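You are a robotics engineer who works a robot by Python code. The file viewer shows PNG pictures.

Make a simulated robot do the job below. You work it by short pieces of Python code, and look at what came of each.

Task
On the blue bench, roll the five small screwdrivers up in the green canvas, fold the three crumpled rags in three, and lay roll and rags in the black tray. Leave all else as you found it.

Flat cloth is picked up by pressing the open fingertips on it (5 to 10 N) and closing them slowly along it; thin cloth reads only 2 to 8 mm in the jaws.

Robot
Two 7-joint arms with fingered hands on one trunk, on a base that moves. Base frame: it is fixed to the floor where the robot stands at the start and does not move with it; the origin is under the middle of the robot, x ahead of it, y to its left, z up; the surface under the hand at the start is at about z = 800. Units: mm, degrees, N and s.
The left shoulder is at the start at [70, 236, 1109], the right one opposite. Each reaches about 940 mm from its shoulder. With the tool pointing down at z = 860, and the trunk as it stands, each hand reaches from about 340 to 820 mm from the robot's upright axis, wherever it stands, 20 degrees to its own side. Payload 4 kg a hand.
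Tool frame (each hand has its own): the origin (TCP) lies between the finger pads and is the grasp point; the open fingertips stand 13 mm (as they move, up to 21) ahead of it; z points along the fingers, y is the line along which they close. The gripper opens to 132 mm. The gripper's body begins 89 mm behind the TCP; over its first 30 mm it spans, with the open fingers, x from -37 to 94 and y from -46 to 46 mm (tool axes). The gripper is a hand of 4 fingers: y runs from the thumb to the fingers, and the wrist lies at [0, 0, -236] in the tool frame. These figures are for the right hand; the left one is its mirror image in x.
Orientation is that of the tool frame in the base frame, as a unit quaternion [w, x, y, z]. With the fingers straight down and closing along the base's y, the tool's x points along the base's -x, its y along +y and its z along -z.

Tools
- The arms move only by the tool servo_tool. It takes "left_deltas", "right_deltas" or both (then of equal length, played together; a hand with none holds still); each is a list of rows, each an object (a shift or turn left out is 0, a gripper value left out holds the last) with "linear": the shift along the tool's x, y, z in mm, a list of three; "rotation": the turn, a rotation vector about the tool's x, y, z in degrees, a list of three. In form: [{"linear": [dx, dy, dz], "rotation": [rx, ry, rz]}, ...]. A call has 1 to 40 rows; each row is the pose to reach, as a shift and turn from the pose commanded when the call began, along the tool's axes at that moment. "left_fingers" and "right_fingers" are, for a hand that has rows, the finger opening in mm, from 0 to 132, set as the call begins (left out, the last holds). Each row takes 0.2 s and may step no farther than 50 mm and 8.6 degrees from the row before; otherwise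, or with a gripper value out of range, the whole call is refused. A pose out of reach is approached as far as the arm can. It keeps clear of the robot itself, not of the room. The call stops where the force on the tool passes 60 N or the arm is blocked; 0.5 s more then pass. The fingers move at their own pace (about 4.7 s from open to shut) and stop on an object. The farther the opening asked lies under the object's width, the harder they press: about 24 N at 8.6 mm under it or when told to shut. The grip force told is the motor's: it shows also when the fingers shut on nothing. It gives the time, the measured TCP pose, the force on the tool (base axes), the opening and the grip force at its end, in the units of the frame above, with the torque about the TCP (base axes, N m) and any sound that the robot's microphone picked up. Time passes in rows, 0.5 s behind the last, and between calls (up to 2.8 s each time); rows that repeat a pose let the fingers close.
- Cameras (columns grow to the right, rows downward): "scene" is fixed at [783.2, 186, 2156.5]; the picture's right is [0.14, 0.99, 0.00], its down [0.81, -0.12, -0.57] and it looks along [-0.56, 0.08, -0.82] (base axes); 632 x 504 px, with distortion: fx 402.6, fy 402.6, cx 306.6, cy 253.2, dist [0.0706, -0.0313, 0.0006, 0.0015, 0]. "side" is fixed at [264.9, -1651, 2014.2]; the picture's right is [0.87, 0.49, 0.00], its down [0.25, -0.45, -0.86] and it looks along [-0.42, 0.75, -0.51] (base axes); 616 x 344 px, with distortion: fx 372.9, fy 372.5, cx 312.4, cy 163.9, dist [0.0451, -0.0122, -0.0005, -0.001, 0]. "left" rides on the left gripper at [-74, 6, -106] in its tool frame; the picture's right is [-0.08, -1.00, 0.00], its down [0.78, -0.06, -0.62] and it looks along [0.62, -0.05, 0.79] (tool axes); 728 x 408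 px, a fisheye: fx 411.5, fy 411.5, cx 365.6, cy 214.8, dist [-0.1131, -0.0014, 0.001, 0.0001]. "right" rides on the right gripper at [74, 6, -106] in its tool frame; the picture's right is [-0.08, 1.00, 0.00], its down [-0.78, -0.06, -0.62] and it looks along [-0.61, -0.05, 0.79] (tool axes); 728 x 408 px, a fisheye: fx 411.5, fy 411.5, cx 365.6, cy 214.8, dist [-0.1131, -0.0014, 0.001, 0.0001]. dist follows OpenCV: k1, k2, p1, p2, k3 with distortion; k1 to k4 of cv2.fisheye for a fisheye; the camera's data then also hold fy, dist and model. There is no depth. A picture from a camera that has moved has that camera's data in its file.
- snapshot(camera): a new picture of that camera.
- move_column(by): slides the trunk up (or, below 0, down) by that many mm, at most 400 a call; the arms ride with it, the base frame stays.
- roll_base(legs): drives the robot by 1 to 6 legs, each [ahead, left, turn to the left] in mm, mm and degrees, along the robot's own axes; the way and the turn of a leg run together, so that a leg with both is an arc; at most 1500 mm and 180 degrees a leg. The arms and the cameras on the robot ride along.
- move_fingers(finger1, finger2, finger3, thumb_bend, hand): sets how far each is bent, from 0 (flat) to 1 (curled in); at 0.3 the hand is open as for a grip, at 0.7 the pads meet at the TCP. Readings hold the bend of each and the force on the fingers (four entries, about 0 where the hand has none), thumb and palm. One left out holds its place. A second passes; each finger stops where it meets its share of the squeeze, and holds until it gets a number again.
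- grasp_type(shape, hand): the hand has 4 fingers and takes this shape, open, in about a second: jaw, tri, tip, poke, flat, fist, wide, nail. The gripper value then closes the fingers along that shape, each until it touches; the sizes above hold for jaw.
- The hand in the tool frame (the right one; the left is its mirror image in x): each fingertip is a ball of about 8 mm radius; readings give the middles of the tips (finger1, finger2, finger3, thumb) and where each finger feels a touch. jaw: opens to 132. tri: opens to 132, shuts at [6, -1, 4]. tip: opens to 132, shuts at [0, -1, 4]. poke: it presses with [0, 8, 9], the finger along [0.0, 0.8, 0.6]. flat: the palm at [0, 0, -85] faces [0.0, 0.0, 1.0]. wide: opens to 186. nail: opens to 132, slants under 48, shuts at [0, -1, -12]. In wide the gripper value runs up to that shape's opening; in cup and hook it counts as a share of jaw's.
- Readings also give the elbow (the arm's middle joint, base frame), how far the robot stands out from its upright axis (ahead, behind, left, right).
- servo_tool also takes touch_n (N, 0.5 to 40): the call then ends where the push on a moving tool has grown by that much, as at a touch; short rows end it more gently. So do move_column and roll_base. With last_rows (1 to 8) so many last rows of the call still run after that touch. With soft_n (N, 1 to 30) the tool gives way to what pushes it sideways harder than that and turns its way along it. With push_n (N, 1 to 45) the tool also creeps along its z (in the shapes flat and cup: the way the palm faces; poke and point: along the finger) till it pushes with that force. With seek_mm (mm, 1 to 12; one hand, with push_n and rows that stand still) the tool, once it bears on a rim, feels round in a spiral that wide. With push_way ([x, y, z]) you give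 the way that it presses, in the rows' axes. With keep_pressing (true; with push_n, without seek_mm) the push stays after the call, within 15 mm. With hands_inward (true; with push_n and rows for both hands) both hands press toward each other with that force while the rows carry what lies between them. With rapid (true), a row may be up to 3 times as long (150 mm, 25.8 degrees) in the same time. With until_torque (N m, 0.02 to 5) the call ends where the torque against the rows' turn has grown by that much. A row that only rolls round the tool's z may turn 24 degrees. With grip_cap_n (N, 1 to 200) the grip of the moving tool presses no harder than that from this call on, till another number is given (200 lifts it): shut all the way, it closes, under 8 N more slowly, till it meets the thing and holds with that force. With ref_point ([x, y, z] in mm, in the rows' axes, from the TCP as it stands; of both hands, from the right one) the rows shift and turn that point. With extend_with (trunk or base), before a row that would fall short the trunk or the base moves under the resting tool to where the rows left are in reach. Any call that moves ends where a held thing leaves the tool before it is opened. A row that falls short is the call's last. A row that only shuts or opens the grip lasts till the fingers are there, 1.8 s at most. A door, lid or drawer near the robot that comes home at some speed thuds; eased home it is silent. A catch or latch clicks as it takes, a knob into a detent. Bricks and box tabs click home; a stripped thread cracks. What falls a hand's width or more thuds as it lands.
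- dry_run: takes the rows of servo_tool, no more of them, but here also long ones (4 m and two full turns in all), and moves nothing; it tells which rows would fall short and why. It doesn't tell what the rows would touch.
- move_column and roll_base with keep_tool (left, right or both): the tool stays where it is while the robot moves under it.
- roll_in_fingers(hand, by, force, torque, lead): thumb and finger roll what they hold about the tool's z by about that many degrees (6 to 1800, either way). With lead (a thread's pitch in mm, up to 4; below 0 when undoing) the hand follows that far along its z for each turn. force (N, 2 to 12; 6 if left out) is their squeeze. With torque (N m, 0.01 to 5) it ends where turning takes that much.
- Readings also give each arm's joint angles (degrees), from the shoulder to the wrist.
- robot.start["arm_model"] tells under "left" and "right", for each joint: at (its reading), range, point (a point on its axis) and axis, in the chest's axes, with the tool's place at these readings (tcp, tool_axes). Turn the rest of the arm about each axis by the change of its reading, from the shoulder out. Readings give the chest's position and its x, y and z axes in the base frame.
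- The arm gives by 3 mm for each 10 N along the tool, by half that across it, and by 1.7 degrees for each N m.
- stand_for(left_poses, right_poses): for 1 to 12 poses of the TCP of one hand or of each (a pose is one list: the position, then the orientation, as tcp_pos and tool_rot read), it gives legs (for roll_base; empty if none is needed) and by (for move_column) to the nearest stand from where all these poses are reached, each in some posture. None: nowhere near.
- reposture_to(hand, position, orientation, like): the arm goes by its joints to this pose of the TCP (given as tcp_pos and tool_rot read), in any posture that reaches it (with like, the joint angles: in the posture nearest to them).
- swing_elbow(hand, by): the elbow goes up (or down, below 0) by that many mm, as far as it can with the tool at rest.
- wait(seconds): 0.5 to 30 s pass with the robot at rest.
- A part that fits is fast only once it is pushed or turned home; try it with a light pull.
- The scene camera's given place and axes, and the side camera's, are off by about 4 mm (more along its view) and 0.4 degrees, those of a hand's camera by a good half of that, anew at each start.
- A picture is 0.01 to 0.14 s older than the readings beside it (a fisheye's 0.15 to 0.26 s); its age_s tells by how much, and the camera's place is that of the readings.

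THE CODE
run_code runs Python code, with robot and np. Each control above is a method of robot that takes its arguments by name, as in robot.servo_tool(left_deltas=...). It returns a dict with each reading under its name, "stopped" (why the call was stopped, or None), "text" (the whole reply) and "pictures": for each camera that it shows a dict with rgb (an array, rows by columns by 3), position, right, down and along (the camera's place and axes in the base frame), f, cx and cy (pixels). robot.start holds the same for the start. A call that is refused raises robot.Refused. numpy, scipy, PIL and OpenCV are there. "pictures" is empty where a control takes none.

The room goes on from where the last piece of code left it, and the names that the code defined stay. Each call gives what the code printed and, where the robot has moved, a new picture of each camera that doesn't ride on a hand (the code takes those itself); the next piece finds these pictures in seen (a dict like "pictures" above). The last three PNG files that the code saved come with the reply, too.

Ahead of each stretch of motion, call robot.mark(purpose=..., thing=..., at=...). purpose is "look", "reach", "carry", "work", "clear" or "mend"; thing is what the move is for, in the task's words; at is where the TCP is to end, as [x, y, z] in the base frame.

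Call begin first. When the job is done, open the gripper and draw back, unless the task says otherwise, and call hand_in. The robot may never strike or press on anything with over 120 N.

Request:
begin()

```text
The code runs in /workdir/runs/start0.
clock: 0.0
left_tcp_pos: [313.8, 466.4, 1020.3]
left_tool_rot: [0.0, -0.005, 1.0, 0.001]
left_force: [0.0, 0.0, 0.0]
left_moment: [0.0, 0.0, 0.0]
left_gripper_width: 131.9
left_gripper_force: 0.0
left_shape: jaw
left_bend: [0.3, 0.3, 0.3, 0.3]
left_finger forces: [0.0, 0.0, 0.0, 0.0, 0.0, 0.1]
left_fingertips: [[-22.5, 73.7, 4.6], [-0.3, 73.9, 5.0], [23.1, 73.2, 5.1], [0.0, -75.5, 3.9]]
left_joint angles: [20.7, 135.7, -9.9, 125.4, -74.4, 42.8, -150.6]
left_elbow: [12.0, 481.9, 1349.1]
right_tcp_pos: [575.0, 8.7, 1013.9]
right_tool_rot: [0.002, 0.003, 1.0, 0.002]
right_force: [0.0, 0.0, 0.0]
right_moment: [0.0, 0.0, 0.0]
right_gripper_width: 131.9
right_gripper_force: 0.0
right_shape: jaw
right_bend: [0.3, 0.3, 0.3, 0.3]
right_finger forces: [0.1, 0.0, 0.0, 0.1, 0.1, 0.0]
right_fingertips: [[22.6, 73.1, 4.6], [-0.9, 74.1, 4.7], [-24.0, 73.0, 5.1], [-1.1, -74.1, 3.9]]
right_joint angles: [127.0, -1.9, -114.3, 66.0, -83.6, 43.5, 62.7]
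right_elbow: [354.0, -195.9, 1307.1]
trunk travel left (down, up): [-589.0, 351.0]
robot x, y, heading: [1.2, -0.0, -0.3]
stands out: [630.0, 290.0, 570.0, 300.0]
chest position: [2.9, 2.1, 1109.4]
chest axes: [[1.0, 0.0, -0.0027], [0.0, 1.0, -0.0018], [0.0027, 0.0018, 1.0]]
at 0 s; pictures: scene, side
```

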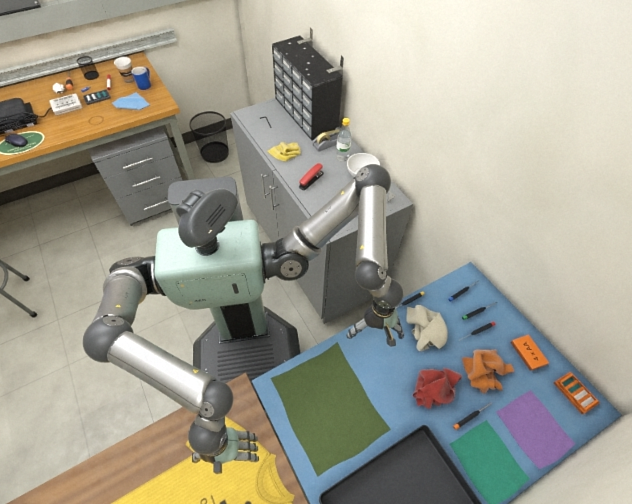

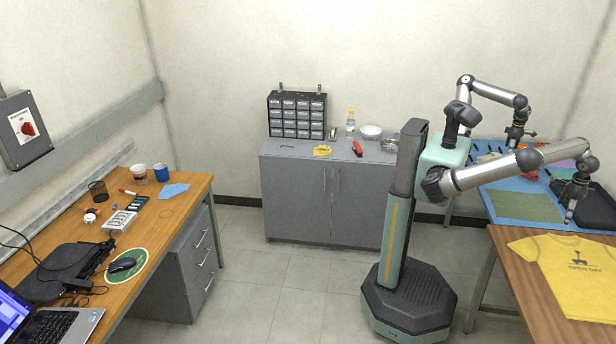

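```python
import cv2, json
from PIL import Image
print(robot.start.keys())
for k,v in robot.start['pictures'].items():
    print(k,{a:(b if a!='rgb' else b.shape) for a,b in v.items()})
print(robot.start['arm_model'])
def save(p,name,scale=1,crop=None):
    im=p['rgb'] if isinstance(p,dict) else p
    if crop: im=im[crop[1]:crop[3],crop[0]:crop[2]]
    if scale!=1: im=cv2.resize(im,None,fx=scale,fy=scale,interpolation=cv2.INTER_CUBIC)
    Image.fromarray(im).save(name)
r=robot.snapshot(camera='left'); print(r['text']); L=r['pictures']['left']
print({a:(b if a!='rgb' else b.shape) for a,b in L.items()})
r=robot.snapshot(camera='right'); R=r['pictures']['right']
save(L,'l.png',2); save(R,'r.png',2)
save(robot.start['pictures']['scene'],'s.png',4,(240,240,632,504))
```

```text
dict_keys(['stopped', 'text', 'clock', 'left_tcp_pos', 'left_tool_rot', 'left_force', 'left_moment', 'left_gripper_width', 'left_gripper_force', 'left_shape', 'left_bend', 'left_finger forces', 'left_fingertips', 'left_joint angles', 'left_elbow', 'right_tcp_pos', 'right_tool_rot', 'right_force', 'right_moment', 'right_gripper_width', 'right_gripper_force', 'right_shape', 'right_bend', 'right_finger forces', 'right_fingertips', 'right_joint angles', 'right_elbow', 'trunk travel left (down, up)', 'robot x, y, heading', 'stands out', 'chest position', 'chest axes', 'pictures', 'arm_model'])
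scene {'position': array([ 783.2,  186. , 2156.5]), 'right': array([0.1406, 0.9901, 0.    ]), 'down': array([ 0.8139, -0.1156, -0.5695]), 'along': array([-0.5638,  0.0801, -0.822 ]), 'f': 402.6, 'cx': 306.6, 'cy': 253.2, 'fy': 402.6, 'dist': array([ 0.0706, -0.0313,  0.0006,  0.0015,  0.    ]), 'model': 'radial', 'age_s': 0.023, 'rgb': (504, 632, 3)}
right {'position': array([ 500.3,   14.9, 1118.5]), 'right': array([0.0839, 0.9964, 0.0046]), 'down': array([ 0.7817, -0.0687,  0.6197]), 'along': array([ 0.618 , -0.0484, -0.7847]), 'f': 411.5, 'cx': 365.6, 'cy': 214.8, 'fy': 411.5, 'dist': array([-1.131e-01, -1.400e-03,  1.000e-03,  1.000e-04]), 'model': 'fisheye', 'age_s': 0.208, 'rgb': (408, 728, 3)}
left {'position': array([ 387.1,  472. , 1126. ]), 'right': array([ 0.0868, -0.9962, -0.0013]), 'down': array([-0.7847, -0.0691,  0.616 ]), 'along': array([-0.6138, -0.0524, -0.7877]), 'f': 411.5, 'cx': 365.6, 'cy': 214.8, 'fy': 411.5, 'dist': array([-1.131e-01, -1.400e-03,  1.000e-03,  1.000e-04]), 'model': 'fisheye', 'age_s': 0.174, 'rgb': (408, 728, 3)}
side {'position': array([  264.9, -1651. ,  2014.2]), 'right': array([0.8696, 0.4937, 0.    ]), 'down': array([ 0.2534, -0.4462, -0.8583]), 'along': array([-0.4238,  0.7464, -0.5131]), 'f': 372.9, 'cx': 312.4, 'cy': 163.9, 'fy': 372.5, 'dist': array([ 0.0451, -0.0122, -0.0005, -0.001 ,  0.    ]), 'model': 'radial', 'age_s': 0.028, 'rgb': (344, 616, 3)}
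{'left': {'at': [20.72, 135.69, -9.93, 125.42, -74.42, 42.81, -150.59], 'range': [[-66.0, 170.0], [-23.0, 147.0], [-147.0, 147.0], [2.0, 144.0], [-84.0, 84.0], [-115.0, 115.0], [-172.0, 172.0]], 'point': [[67.0, 160.3, 0.7], [67.0, 233.5, 0.9], [40.5, 306.2, 70.7], [8.7, 479.6, 241.1], [281.0, 414.5, 208.3], [307.1, 461.5, 151.0], [307.3, 461.7, 96.1]], 'axis': [[0.0, -1.0, -0.0018], [0.9343, -0.0006, 0.3564], [0.255, -0.6973, -0.6699], [0.084, 0.7062, -0.703], [-0.3504, -0.6395, -0.6843], [-0.876, 0.4824, -0.0023], [-0.0051, -0.0045, 1.0]], 'slides': [False, False, False, False, False, False, False], 'tcp': [308.3, 462.6, -85.3], 'tool_axes': [[-0.9999, -0.0099, -0.0051], [-0.0099, 0.9999, 0.0045], [0.0051, 0.0045, -1.0]]}, 'right': {'at': [126.98, -1.86, -114.33, 66.02, -83.65, 43.5, 62.67], 'range': [[-66.0, 170.0], [-23.0, 147.0], [-147.0, 147.0], [2.0, 144.0], [-84.0, 84.0], [-115.0, 115.0], [-172.0, 172.0]], 'point': [[67.0, -164.3, 0.2], [67.0, -237.5, 0.0], [150.1, -234.2, 62.9], [350.9, -198.0, 198.8], [519.2, 28.1, 201.0], [567.5, 3.5, 144.3], [568.0, 3.9, 89.3]], 'axis': [[0.0, -1.0, -0.0018], [0.6037, 0.0014, -0.7972], [0.7968, 0.0314, 0.6034], [-0.5608, 0.4104, 0.7191], [0.6366, -0.3417, 0.6914], [0.4642, 0.8857, 0.0103], [0.0085, 0.0072, -0.9999]], 'slides': [False, False, False, False, False, False, False], 'tcp': [569.6, 5.2, -92.0], 'tool_axes': [[-0.9999, 0.0058, -0.0085], [0.0058, 1.0, 0.0072], [0.0085, 0.0072, -0.9999]]}}
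taken
{'position': array([ 387.1,  472. , 1126. ]), 'right': array([ 0.0868, -0.9962, -0.0013]), 'down': array([-0.7847, -0.0691,  0.616 ]), 'along': array([-0.6138, -0.0524, -0.7877]), 'f': 411.5, 'cx': 365.6, 'cy': 214.8, 'fy': 411.5, 'dist': array([-1.131e-01, -1.400e-03,  1.000e-03,  1.000e-04]), 'model': 'fisheye', 'age_s': 0.174, 'rgb': (408, 728, 3)}
at 0 s; pictures: l.png, r.png, s.png
```

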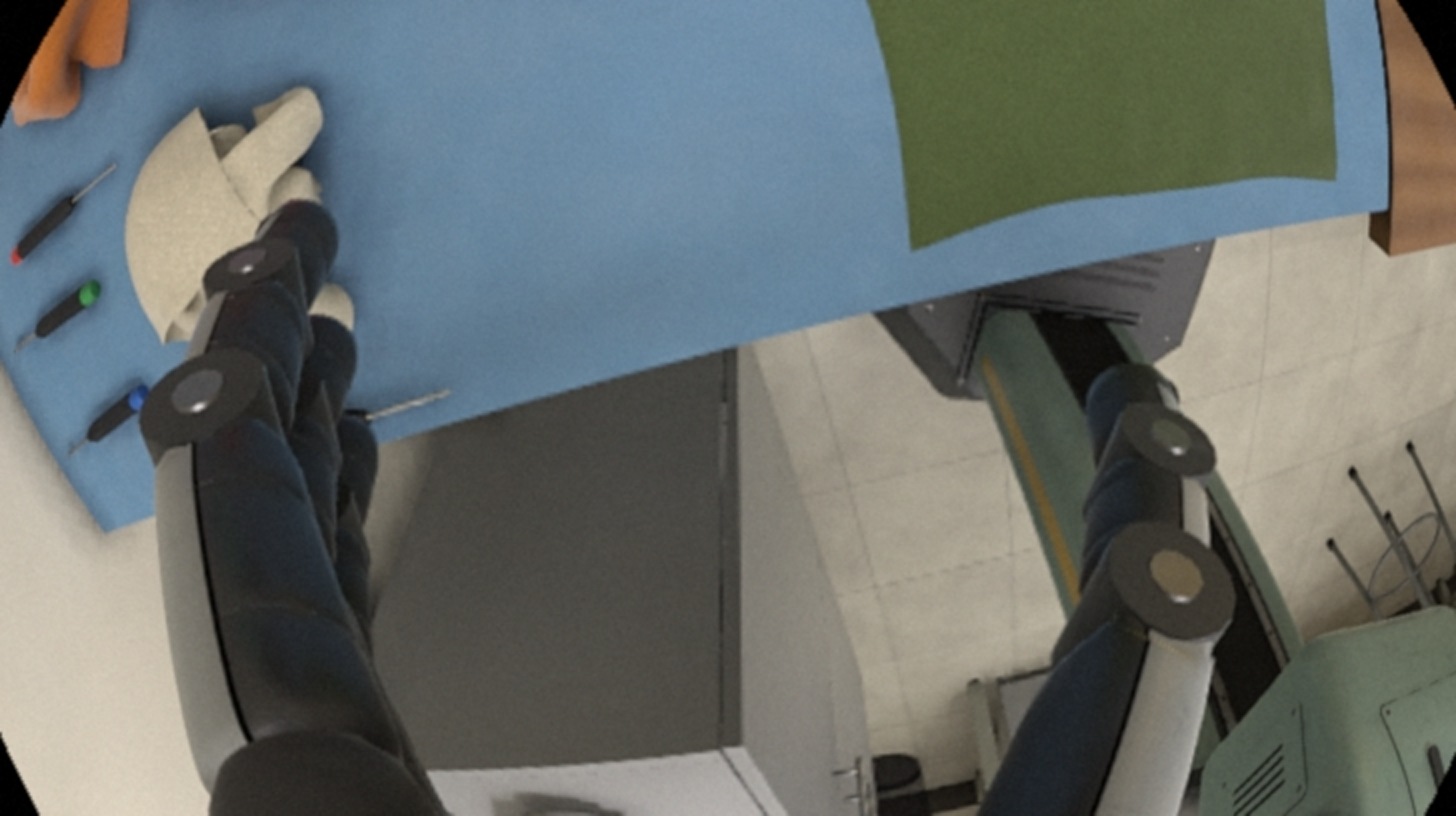

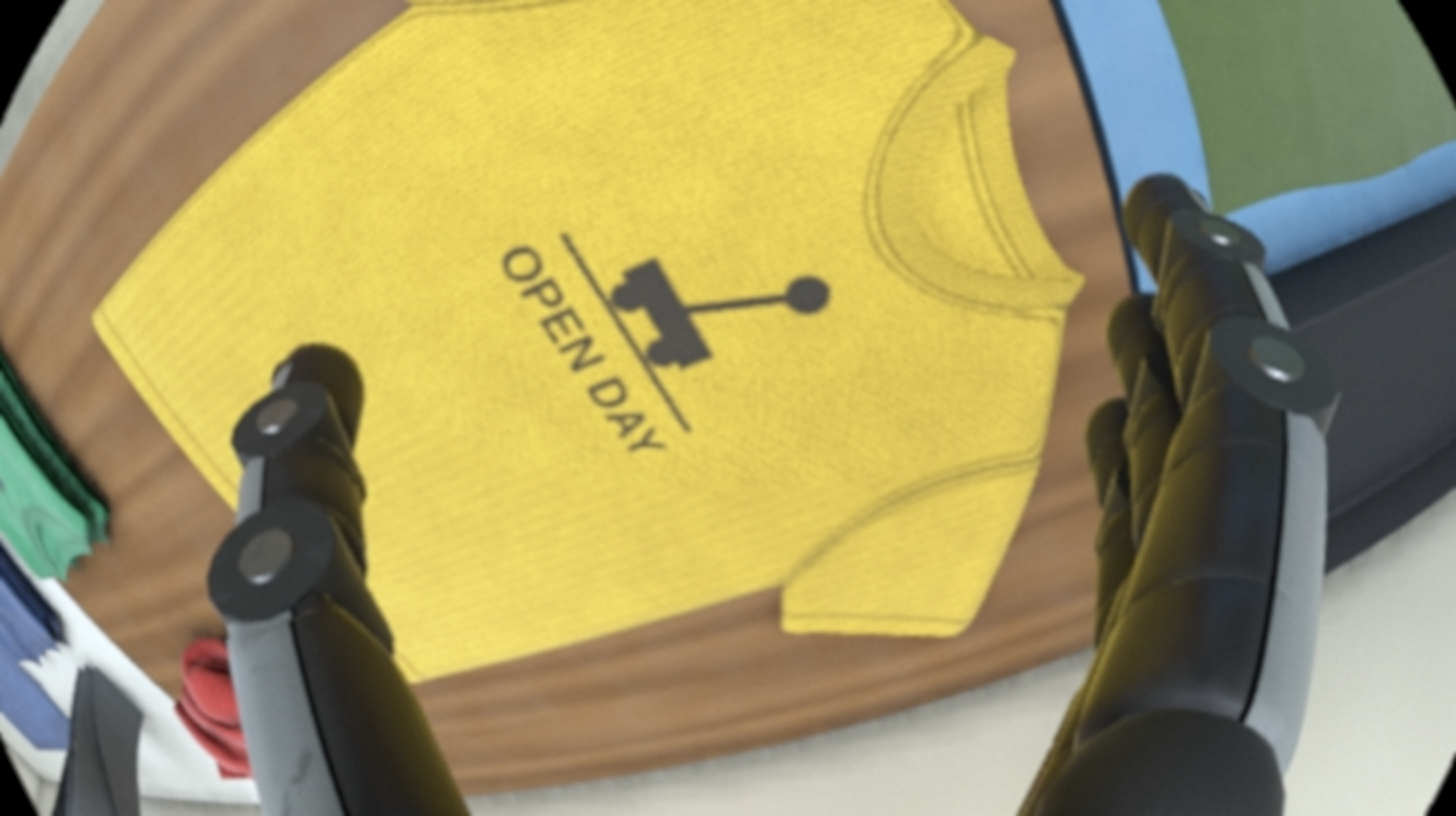

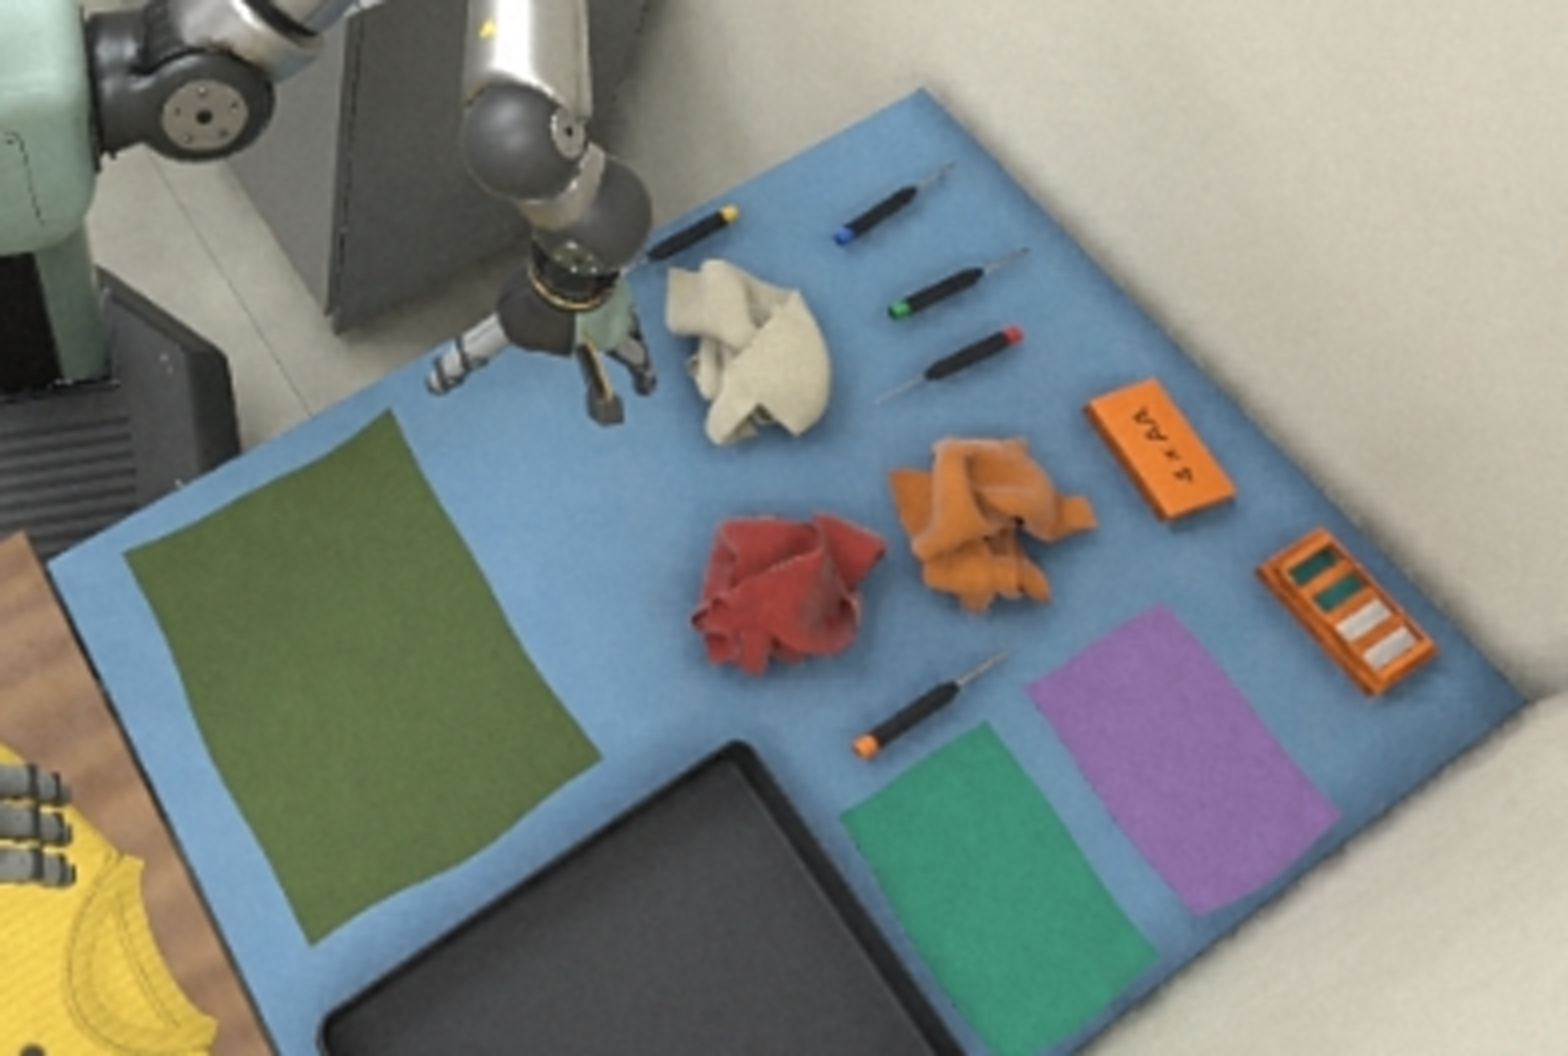

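```python
from scipy.spatial.transform import Rotation as Rot, Slerp
def proj(p,P):
    P=np.asarray(P,float); sh=P.shape[:-1]; P=P.reshape(-1,3)-p['position']
    x=P@p['right']; y=P@p['down']; z=P@p['along']; d=p['dist']
    if p['model']=='fisheye':
        r=np.hypot(x,y); th=np.arctan2(r,z); t2=th*th
        td=th*(1+d[0]*t2+d[1]*t2**2+d[2]*t2**3+d[3]*t2**4)
        s=td/np.maximum(r,1e-9); u=x*s; v=y*s
        bad=th>1.35
    else:
        a=x/z;b=y/z;r2=a*a+b*b;k=1+d[0]*r2+d[1]*r2**2+d[4]*r2**3
        u=a*k+2*d[2]*a*b+d[3]*(r2+2*a*a); v=b*k+d[2]*(r2+2*b*b)+2*d[3]*a*b
        bad=(z<=0)|(r2>1.6)
    o=np.stack([u*p['f']+p['cx'],v*p['fy']+p['cy']],-1); o[bad]=-1000
    return o.reshape(sh+(2,))
def ray(p,uv):
    K=np.array([[p['f'],0,p['cx']],[0,p['fy'],p['cy']],[0,0,1]])
    pt=np.array(uv,float).reshape(1,1,2)
    if p['model']=='fisheye':
        n=cv2.fisheye.undistortPoints(pt,K,np.array(p['dist']))[0,0]
    else: n=cv2.undistortPoints(pt,K,np.array(p['dist']))[0,0]
    d=n[0]*p['right']+n[1]*p['down']+p['along']; return d/np.linalg.norm(d)
def unproj(p,uv,z=800):
    d=ray(p,uv); t=(z-p['position'][2])/d[2]; return p['position']+t*d
def tri(obs):
    A=np.zeros((3,3));b=np.zeros(3)
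    for p,uv in obs:
        d=ray(p,uv); M=np.eye(3)-np.outer(d,d); A+=M;b+=M@p['position']
    X=np.linalg.solve(A,b)
    return X,[np.round(proj(p,X)-uv,1) for p,uv in obs]
def ortho(p,xr=(100,1000),yr=(-50,1100),z=800,s=1.0,grid=100,name=None):
    # x up, y left
    xs=np.arange(xr[1],xr[0],-1/s); ys=np.arange(yr[1],yr[0],-1/s)
    Y,X=np.meshgrid(ys,xs); P=np.stack([X,Y,np.full_like(X,z)],-1)
    uv=proj(p,P).astype(np.float32)
    im=cv2.remap(p['rgb'],uv[...,0],uv[...,1],cv2.INTER_CUBIC)
    if grid:
        im=im.copy()
        for gx in range(int(np.ceil(xr[0]/grid)*grid),int(xr[1])+1,grid):
            for gy in range(int(np.ceil(yr[0]/grid)*grid),int(yr[1])+1,grid):
                c=(int((yr[1]-gy)*s),int((xr[1]-gx)*s)); cv2.drawMarker(im,c,(255,255,255),cv2.MARKER_CROSS,7,1)
            cv2.putText(im,str(gx),(2,int((xr[1]-gx)*s)+4),cv2.FONT_HERSHEY_SIMPLEX,0.45,(255,255,0),1)
        for gy in range(int(np.ceil(yr[0]/grid)*grid),int(yr[1])+1,grid):
            cv2.putText(im,str(gy),(int((yr[1]-gy)*s)-12,12),cv2.FONT_HERSHEY_SIMPLEX,0.45,(255,255,0),1)
    if name: Image.fromarray(im).save(name)
    return im
S0=robot.start['pictures']['scene']; D0=robot.start['pictures']['side']; L0=L; R0=R
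ortho(S0,(0,1100),(-100,1200),s=1.1,name='o1.png')
ortho(L0,(0,700),(0,1000),s=1.3,name='o2.png')
save(D0,'d.png',5,(440,100,616,260))
```

```text
at 0 s; pictures: o1.png, o2.png, d.png
```

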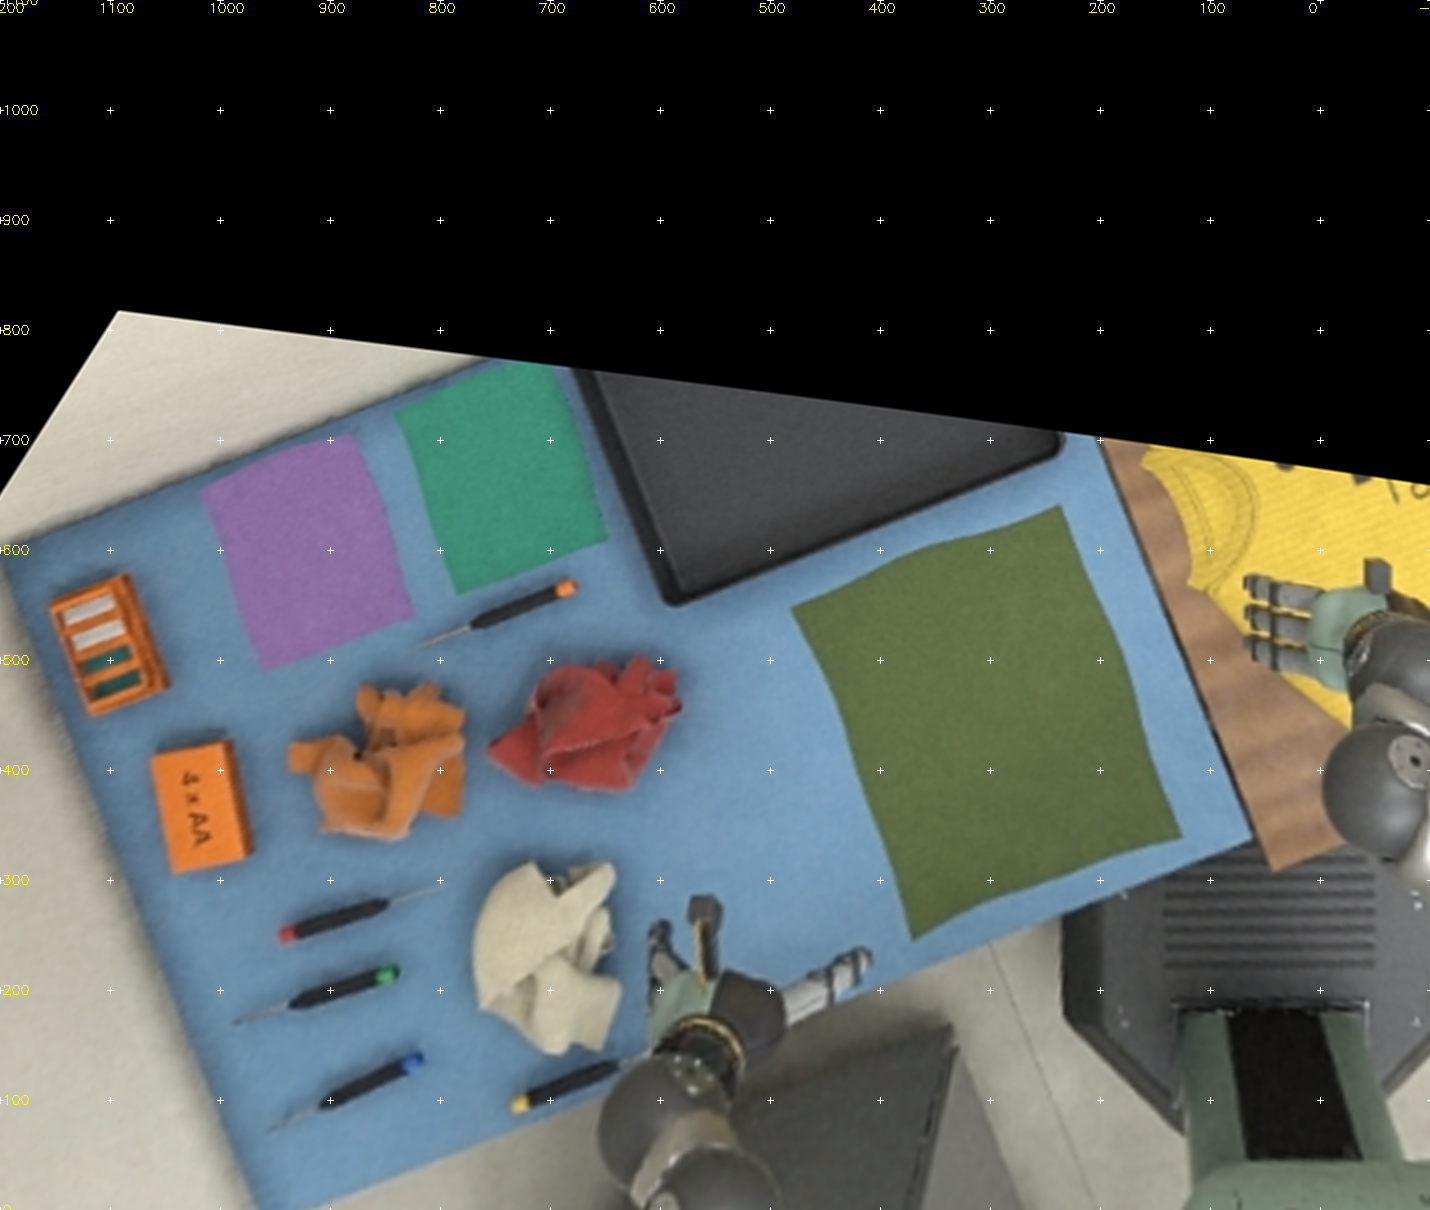

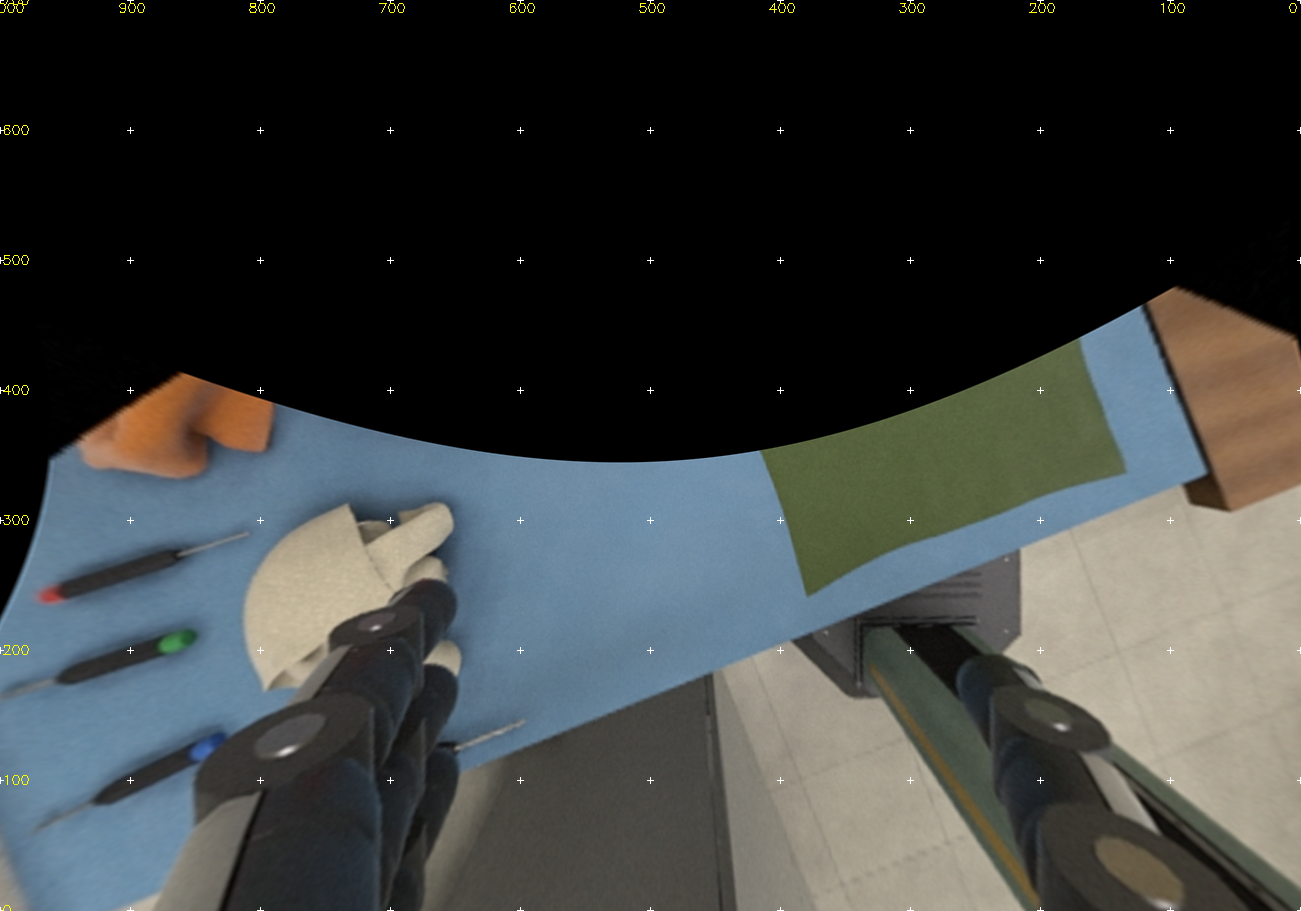

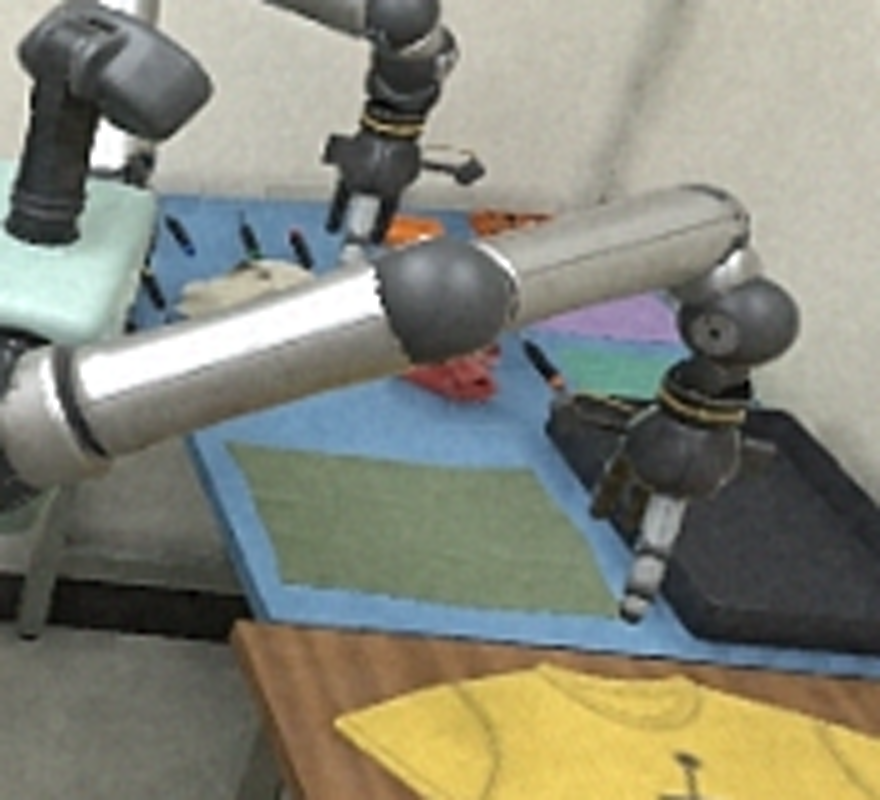

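```python
def sp(x,y): return (240+(x+0.5)/4-0.5,240+(y+0.5)/4-0.5)
def lp(x,y): return ((x+0.5)/2-0.5,(y+0.5)/2-0.5)
def dp(x,y): return (440+(x+0.5)/5-0.5,100+(y+0.5)/5-0.5)
print('canvas NL',tri([(S0,sp(391,407)),(L0,lp(913,251)),(D0,dp(226,441))]))
print('canvas NR',tri([(S0,sp(122,553)),(L0,lp(1337,180)),(D0,dp(281,582))]))
print('canvas FL',tri([(S0,sp(603,758)),(D0,dp(532,468))]))
print('bench NL',tri([(S0,sp(922,87)),(L0,lp(107,533))]))
print('bench NR',tri([(S0,sp(48,565)),(L0,lp(1388,210))]))
A=unproj(S0,sp(922,87));B=unproj(S0,sp(48,565));C=unproj(S0,sp(1528,697))
print(A,B,C,np.degrees(np.arctan2(B[0]-A[0],A[1]-B[1])),np.degrees(np.arctan2(C[1]-A[1],C[0]-A[0])))
TH=np.radians(20.5)
U=np.array([np.cos(TH),np.sin(TH),0]);V=np.array([-np.sin(TH),np.cos(TH),0]);Z=np.array([0,0,1.])
RB=np.stack([U,V,Z],1)  # bench->base
def b2w(p): return np.asarray(p,float)@RB.T
def w2b(p): return np.asarray(p,float)@RB
print(w2b(A),w2b(B),w2b(C))
print('cab floor',w2b(unproj(S0,(324,323),0)))
X,e=tri([(S0,(326,237)),(L0,lp(745,748))]);print('cab top',w2b(X),e)
X,e=tri([(S0,(231,112)),(D0,(260,155))]);print('cab top far',w2b(X),e)
def orthob(p,ur=(300,1000),vr=(-100,920),z=800,s=1.4,grid=50,name=None,lab=100):
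    us=np.arange(ur[1],ur[0],-1/s); vs=np.arange(vr[1],vr[0],-1/s)
    Vv,Uu=np.meshgrid(vs,us); P=b2w(np.stack([Uu,Vv,np.full_like(Uu,z)],-1))
    uv=proj(p,P).astype(np.float32)
    im=cv2.remap(p['rgb'],uv[...,0],uv[...,1],cv2.INTER_CUBIC).copy()
    if grid:
        gus=range(int(np.ceil(ur[0]/grid)*grid),int(ur[1])+1,grid); gvs=range(int(np.ceil(vr[0]/grid)*grid),int(vr[1])+1,grid)
        for gu in gus:
            for gv in gvs:
                c=(int(round((vr[1]-gv)*s)),int(round((ur[1]-gu)*s))); cv2.drawMarker(im,c,(255,255,255),cv2.MARKER_CROSS,5,1)
            cv2.putText(im,str(gu),(2,int((ur[1]-gu)*s)+4),cv2.FONT_HERSHEY_SIMPLEX,0.42,(255,255,0),1)
        for gv in gvs:
            cv2.putText(im,str(gv),(int((vr[1]-gv)*s)-12,12),cv2.FONT_HERSHEY_SIMPLEX,0.42,(255,255,0),1)
    if name: Image.fromarray(im).save(name)
    return im
orthob(S0,name='o1.png'); orthob(D0,ur=(300,1100),name='o2.png',s=1.0);orthob(R0,ur=(300,1100),vr=(-200,500),name='o3.png',s=1.0);
```

```text
canvas NL (array([243.16992482, 375.33222418, 796.51159923]), [array([ 0.6, -0.1]), array([ 3. , -3.1]), array([-0.6, -0.2])])
canvas NR (array([335.81129254, 127.05484843, 796.8824759 ]), [array([ 0.5, -0.8]), array([0.6, 1.2]), array([0.6, 0.6])])
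canvas FL (array([546.07230693, 483.28284293, 796.62689468]), [array([ 0. , -0.5]), array([0.2, 0.2])])
bench NL (array([-12.87545335, 954.64869861, 807.14880779]), [array([-0.2, -0.2]), array([-0.3, -0.4])])
bench NR (array([336.29929874,  62.32749636, 792.7263592 ]), [array([-0.1, -0.5]), array([-0. , -1.3])])
[-16.23174249 959.18919525 800.        ] [340.37400165  63.25955589 800.        ] [ 594.17974226 1204.56201182  800.        ] 21.703977002144903 21.89910895168007
[320.71131443 904.13031945 800.        ] [340.9728247  -59.94802106 800.        ] [978.39814771 920.19360517 800.        ]
cab floor [-32.0686179  467.55624583   0.        ]
cab top [-74.40387293 466.38174852 776.33714831] [array([-0.8,  0.5]), array([-2.2,  1. ])]
cab top far [-1014.15046393   429.03962049   803.162112  ] [array([0.1, 1.1]), array([-0.4, -0.8])]
at 0 s; pictures: o1.png, o2.png, o3.png
```

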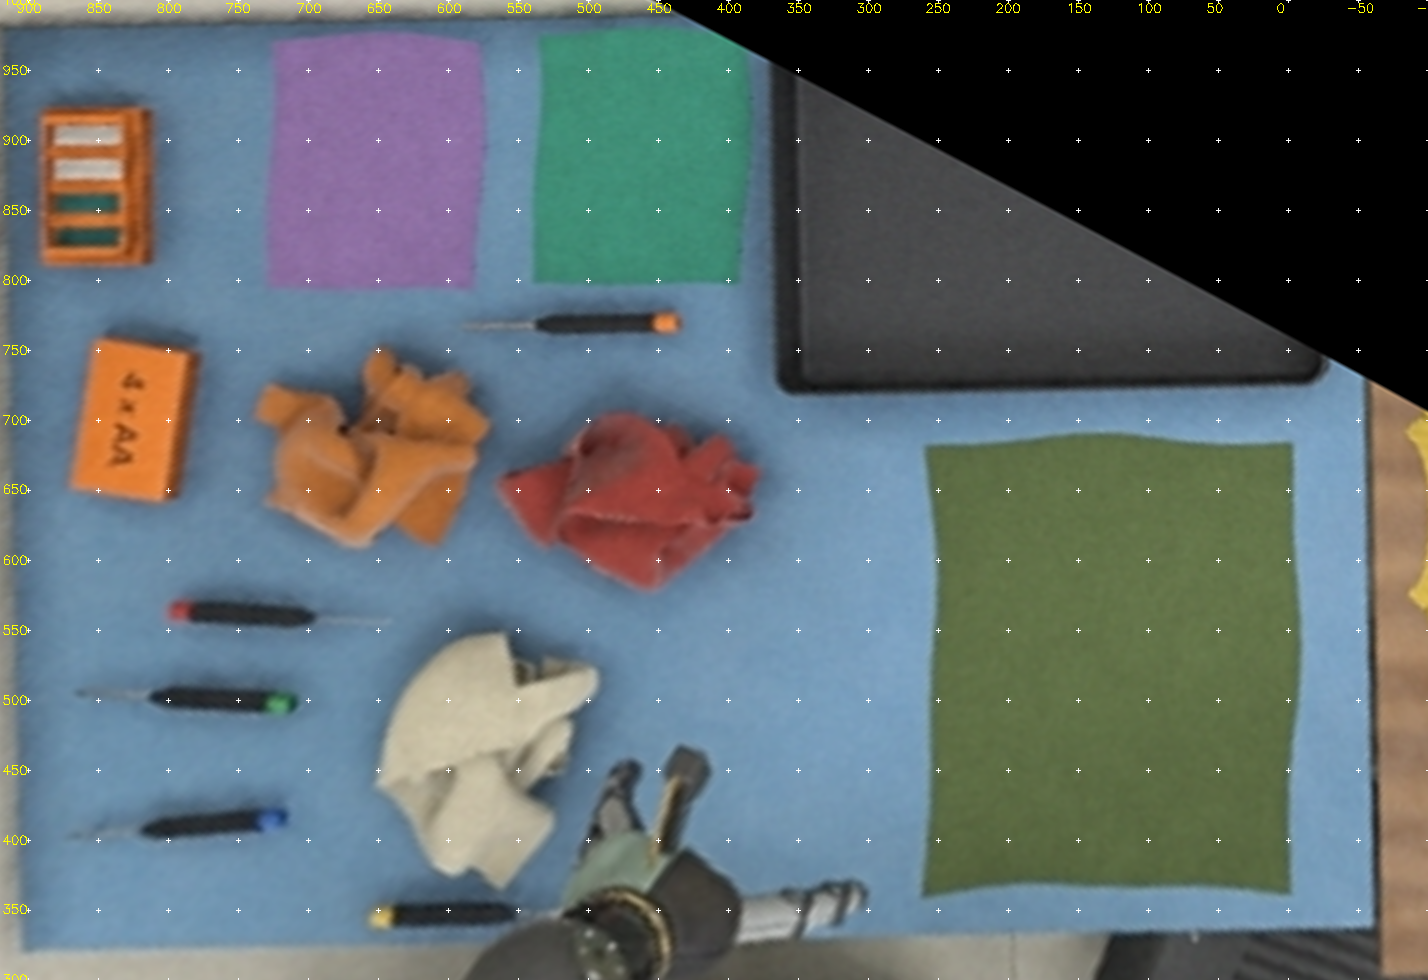

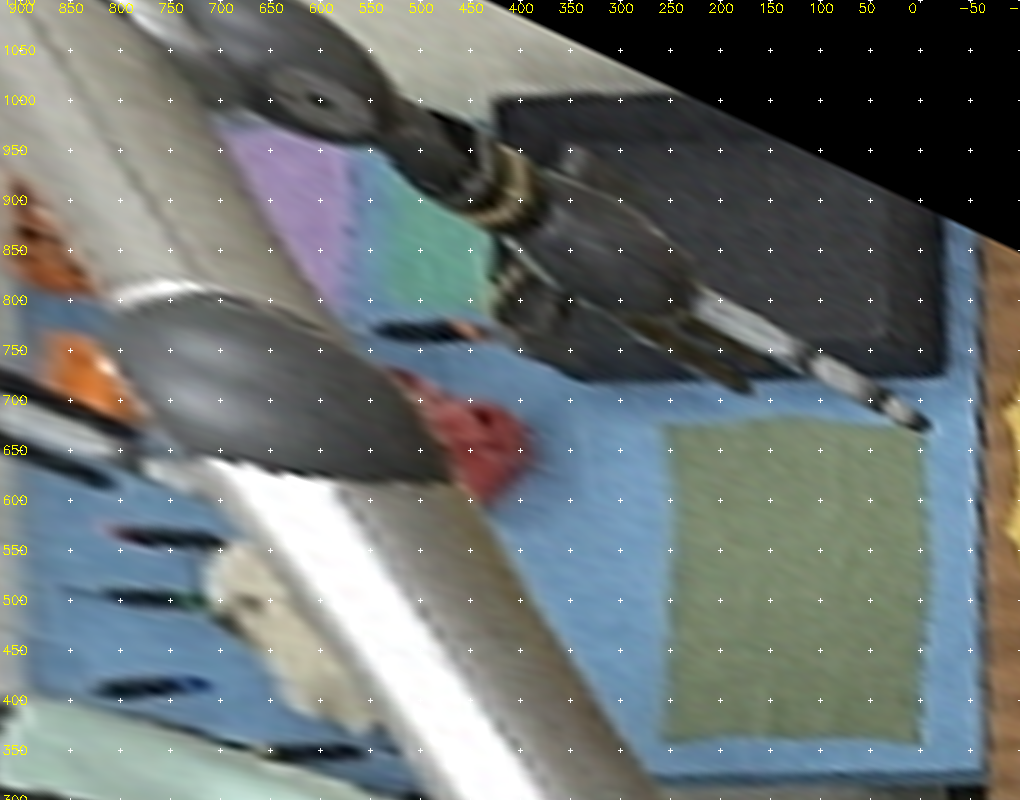

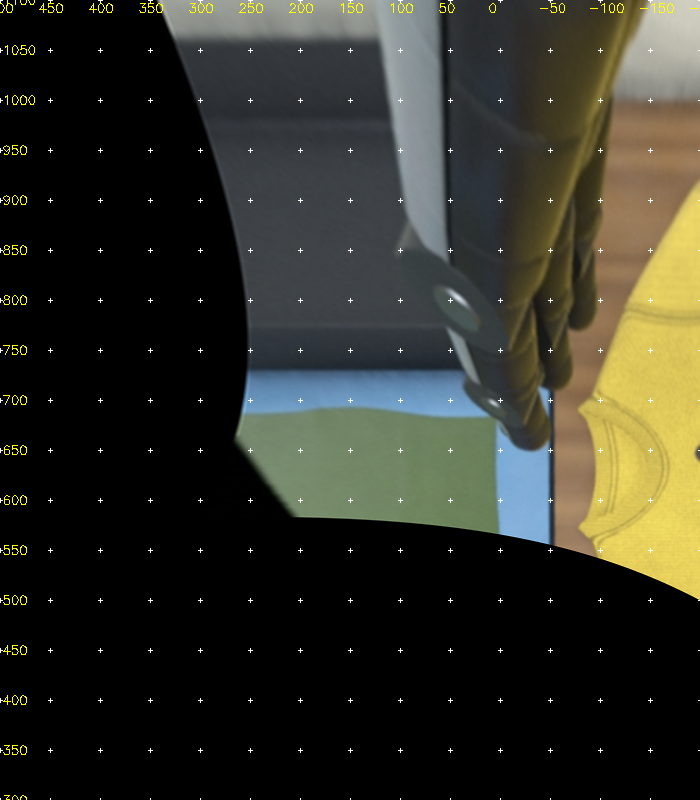

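```python
TH=np.radians(21.2)
U=np.array([np.cos(TH),np.sin(TH),0]);V=np.array([-np.sin(TH),np.cos(TH),0])
RB=np.stack([U,V,Z],1)
AM=robot.start['arm_model']
def fk(h,q):
    m=AM[h]; Rr=np.eye(3); t=np.zeros(3); pts=[]
    for i in range(7):
        ax=np.array(m['axis'][i]); ax/=np.linalg.norm(ax); p=np.array(m['point'][i])
        pts.append(Rr@p+t)
        Ri=Rot.from_rotvec(ax*np.radians(q[i]-m['at'][i])).as_matrix()
        t=t+Rr@(p-Ri@p); Rr=Rr@Ri
    return Rr@np.array(m['tcp'])+t, Rr@np.array(m['tool_axes']).T, pts
from scipy.optimize import least_squares
def ik(h,p,Rm,q0=None,w=0.02):
    m=AM[h]; rg=np.array(m['range']); q0=np.array(m['at'] if q0 is None else q0,float)
    mid=rg.mean(1); half=(rg[:,1]-rg[:,0])/2
    def f(q):
        pp,RR,_=fk(h,q)
        return np.r_[pp-p,300*Rot.from_matrix(RR@Rm.T).as_rotvec(),w*10*((q-mid)/half)**3]
    s=least_squares(f,np.clip(q0,rg[:,0]+1,rg[:,1]-1),bounds=(rg[:,0]+.5,rg[:,1]-.5),max_nfev=60)
    return s.x,np.linalg.norm(s.fun[:6])
def ori(yaw=90,tu=0,tv=0):
    # bench-frame tool orientation: yaw 0: y along +v ; yaw 90: y along -u. tu: fingers lean toward +u ; tv: fingers lean toward +v
    R0=np.array([[-1,0,0],[0,1,0],[0,0,-1.]]).T
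    return (Rot.from_rotvec([np.radians(tv),0,0])*Rot.from_rotvec([0,-np.radians(tu),0])*Rot.from_rotvec([0,0,np.radians(yaw)])).as_matrix()@R0
print(ori(90),ori(90,30)[:,2],ori(90,0,30)[:,2])
qL=[90,40,80,90,-70,40,0]
def test(base,ch,lst):
    for h,p,o in lst:
        best=None
        for q0 in ([AM[h]['at'],[100,20,100,80,70,-40,0],[100,20,-100,80,-70,40,0],[40,60,0,90,0,60,0]]):
            q,e=ik(h,np.array(p)-[base[0],base[1],ch],ori(*o),q0)
            if best is None or e<best[1]-0.3: best=(q,e)
        print(h,p,o,np.round(best[0]),round(best[1],1),np.round(fk(h,best[0])[2][3]+[base[0],base[1],ch]))
lst=[('left',(412,765,805),(90,)),('left',(563,745,805),(90,)),('left',(770,480,805),(90,)),('left',(350,600,805),(90,)),('left',(440,130,805),(90,)),('left',(370,220,805),(90,)),('right',(370,40,805),(90,)),('left',(850,230,830),(90,)),('left',(450,130,820),(90,40)),('left',(450,130,820),(90,-50)),('left',(650,130,820),(90,-50))]
for base,ch in [((0,130),1109),((0,130),1250),((30,130),1200)]:
    print(base,ch);test(base,ch,lst)
print([np.round(w2b(unproj(S0,uv,z))) for uv,z in [((298,333),150),((299,358),150),((194,345),150),((194,372),150),((281,316),150)]])
```

```text
[[-2.22044605e-16 -1.00000000e+00  0.00000000e+00]
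 [-1.00000000e+00  2.22044605e-16  0.00000000e+00]
 [ 0.00000000e+00  0.00000000e+00 -1.00000000e+00]] [ 0.5        0.        -0.8660254] [ 0.         0.5       -0.8660254]
(0, 130) 1109
left (412, 765, 805) (90,) [-25. 118.  -8.  87. -55.  27. -80.] 0.0 [ 162.  672. 1241.]
left (563, 745, 805) (90,) [-59. 137.   6.  60. -40.  48. -67.] 0.0 [ 305.  596. 1215.]
left (770, 480, 805) (90,) [ 97.   8. 146.  24.  59.  52.  43.] 37.1 [ 410.  427. 1125.]
left (350, 600, 805) (90,) [ -5. 115. -14. 124. -61.  11. -55.] 0.0 [ 109.  681. 1247.]
left (440, 130, 805) (90,) [ 110.   10. -112.  108.  -67.   13.    7.] 0.0 [ 397.  394. 1219.]
left (370, 220, 805) (90,) [ 113.   25. -113.  130.  -67.    7.   13.] 0.0 [ 374.  483. 1225.]
right (370, 40, 805) (90,) [ 113.   24. -113.  130.  -66.    8.   13.] 0.0 [ 375. -223. 1226.]
left (850, 230, 830) (90,) [  97.   -8. -146.   21.  -51.   51.  -39.] 93.6 [ 409.  300. 1127.]
left (450, 130, 820) (90, 40) [  24.   13.  -55.  132.  -15. -112. -110.] 0.0 [223. 418. 803.]
left (450, 130, 820) (90, -50) [ 108.  -12. -146.   65.  -52.   87.  -17.] 16.7 [ 394.  274. 1190.]
left (650, 130, 820) (90, -50) [ 103.   -7. -146.   46.  -37.   87.   -6.] 142.3 [ 407.  305. 1162.]
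(0, 130) 1250
left (412, 765, 805) (90,) [  41.   77.  -53.   71.  -76.   -5. -101.] 0.0 [ 148.  697. 1188.]
left (563, 745, 805) (90,) [  80.   43. -117.   24.  -68.   27. -102.] 0.0 [ 333.  582. 1192.]
left (770, 480, 805) (90,) [  82.   10. -146.   17.  -47.   47.  -56.] 46.8 [ 405.  407. 1177.]
left (350, 600, 805) (90,) [ 26.  85. -48. 112. -71. -12. -67.] 0.0 [ 108.  708. 1215.]
left (440, 130, 805) (90,) [  89.    8. -114.   98.  -66.   -4.   -1.] 0.0 [ 415.  385. 1235.]
left (370, 220, 805) (90,) [  82.   26. -107.  118.  -75.  -16.    1.] 0.0 [ 387.  490. 1195.]
right (370, 40, 805) (90,) [  92.   21. -120.  119.  -63.  -12.    5.] 0.0 [ 401. -208. 1249.]
left (850, 230, 830) (90,) [ 83. -11. 146.  15.  41.  45.  54.] 102.0 [ 406.  316. 1186.]
left (450, 130, 820) (90, 40) [ 31.  24. -73. 118. -29. -93. -77.] 0.0 [246. 477. 974.]
left (450, 130, 820) (90, -50) [  88.  -14. -146.   49.  -63.   77.  -30.] 32.8 [ 398.  261. 1215.]
left (650, 130, 820) (90, -50) [  89.  -10. -146.   37.  -51.   75.  -24.] 154.7 [ 406.  287. 1220.]
(30, 130) 1200
left (412, 765, 805) (90,) [ 29.  85. -39.  81. -79.  -2. -96.] 0.0 [ 141.  708. 1172.]
left (563, 745, 805) (90,) [  80.   58.  -91.   44.  -80.    3. -104.] 0.0 [ 304.  642. 1166.]
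left (770, 480, 805) (90,) [  87.   11. -146.   20.  -55.   50.  -62.] 20.5 [ 440.  410. 1159.]
left (350, 600, 805) (90,) [ -1. 101. -25. 123. -62.  -4. -61.] 0.0 [ 126.  707. 1253.]
left (440, 130, 805) (90,) [  98.    8. -115.  108.  -65.    1.    8.] 0.0 [ 443.  385. 1239.]
left (370, 220, 805) (90,) [  93.   25. -111.  129.  -72.  -10.   12.] 0.0 [ 425.  481. 1208.]
right (370, 40, 805) (90,) [ 101.   20. -120.  129.  -63.   -8.   14.] 0.0 [ 429. -203. 1248.]
left (850, 230, 830) (90,) [ 88. -11. 146.  17.  49.  48.  59.] 76.0 [ 440.  313. 1166.]
left (450, 130, 820) (90, 40) [  26.   22.  -68.  127.  -23. -103.  -87.] 0.0 [254. 470. 908.]
left (450, 130, 820) (90, -50) [  95.  -15. -146.   57.  -62.   81.  -27.] 6.7 [ 430.  259. 1204.]
left (650, 130, 820) (90, -50) [  95.  -10. -146.   43.  -52.   79.  -22.] 130.0 [ 437.  287. 1204.]
[array([ 13., 278., 150.]), array([135., 217., 150.]), array([-195., -225.,  150.]), array([ -61., -273.,  150.]), array([-119.,  244.,  150.])]
at 0 s; pictures: none, as the robot has not moved
```

```python
save(S0,'a.png',5,(170,230,420,420)); save(D0,'b.png',5,(340,160,540,344))
orthob(S0,ur=(-500,500),vr=(-400,700),z=100,s=1,grid=100,name='c.png');
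```

```text
at 0 s; pictures: a.png, b.png, c.png
```

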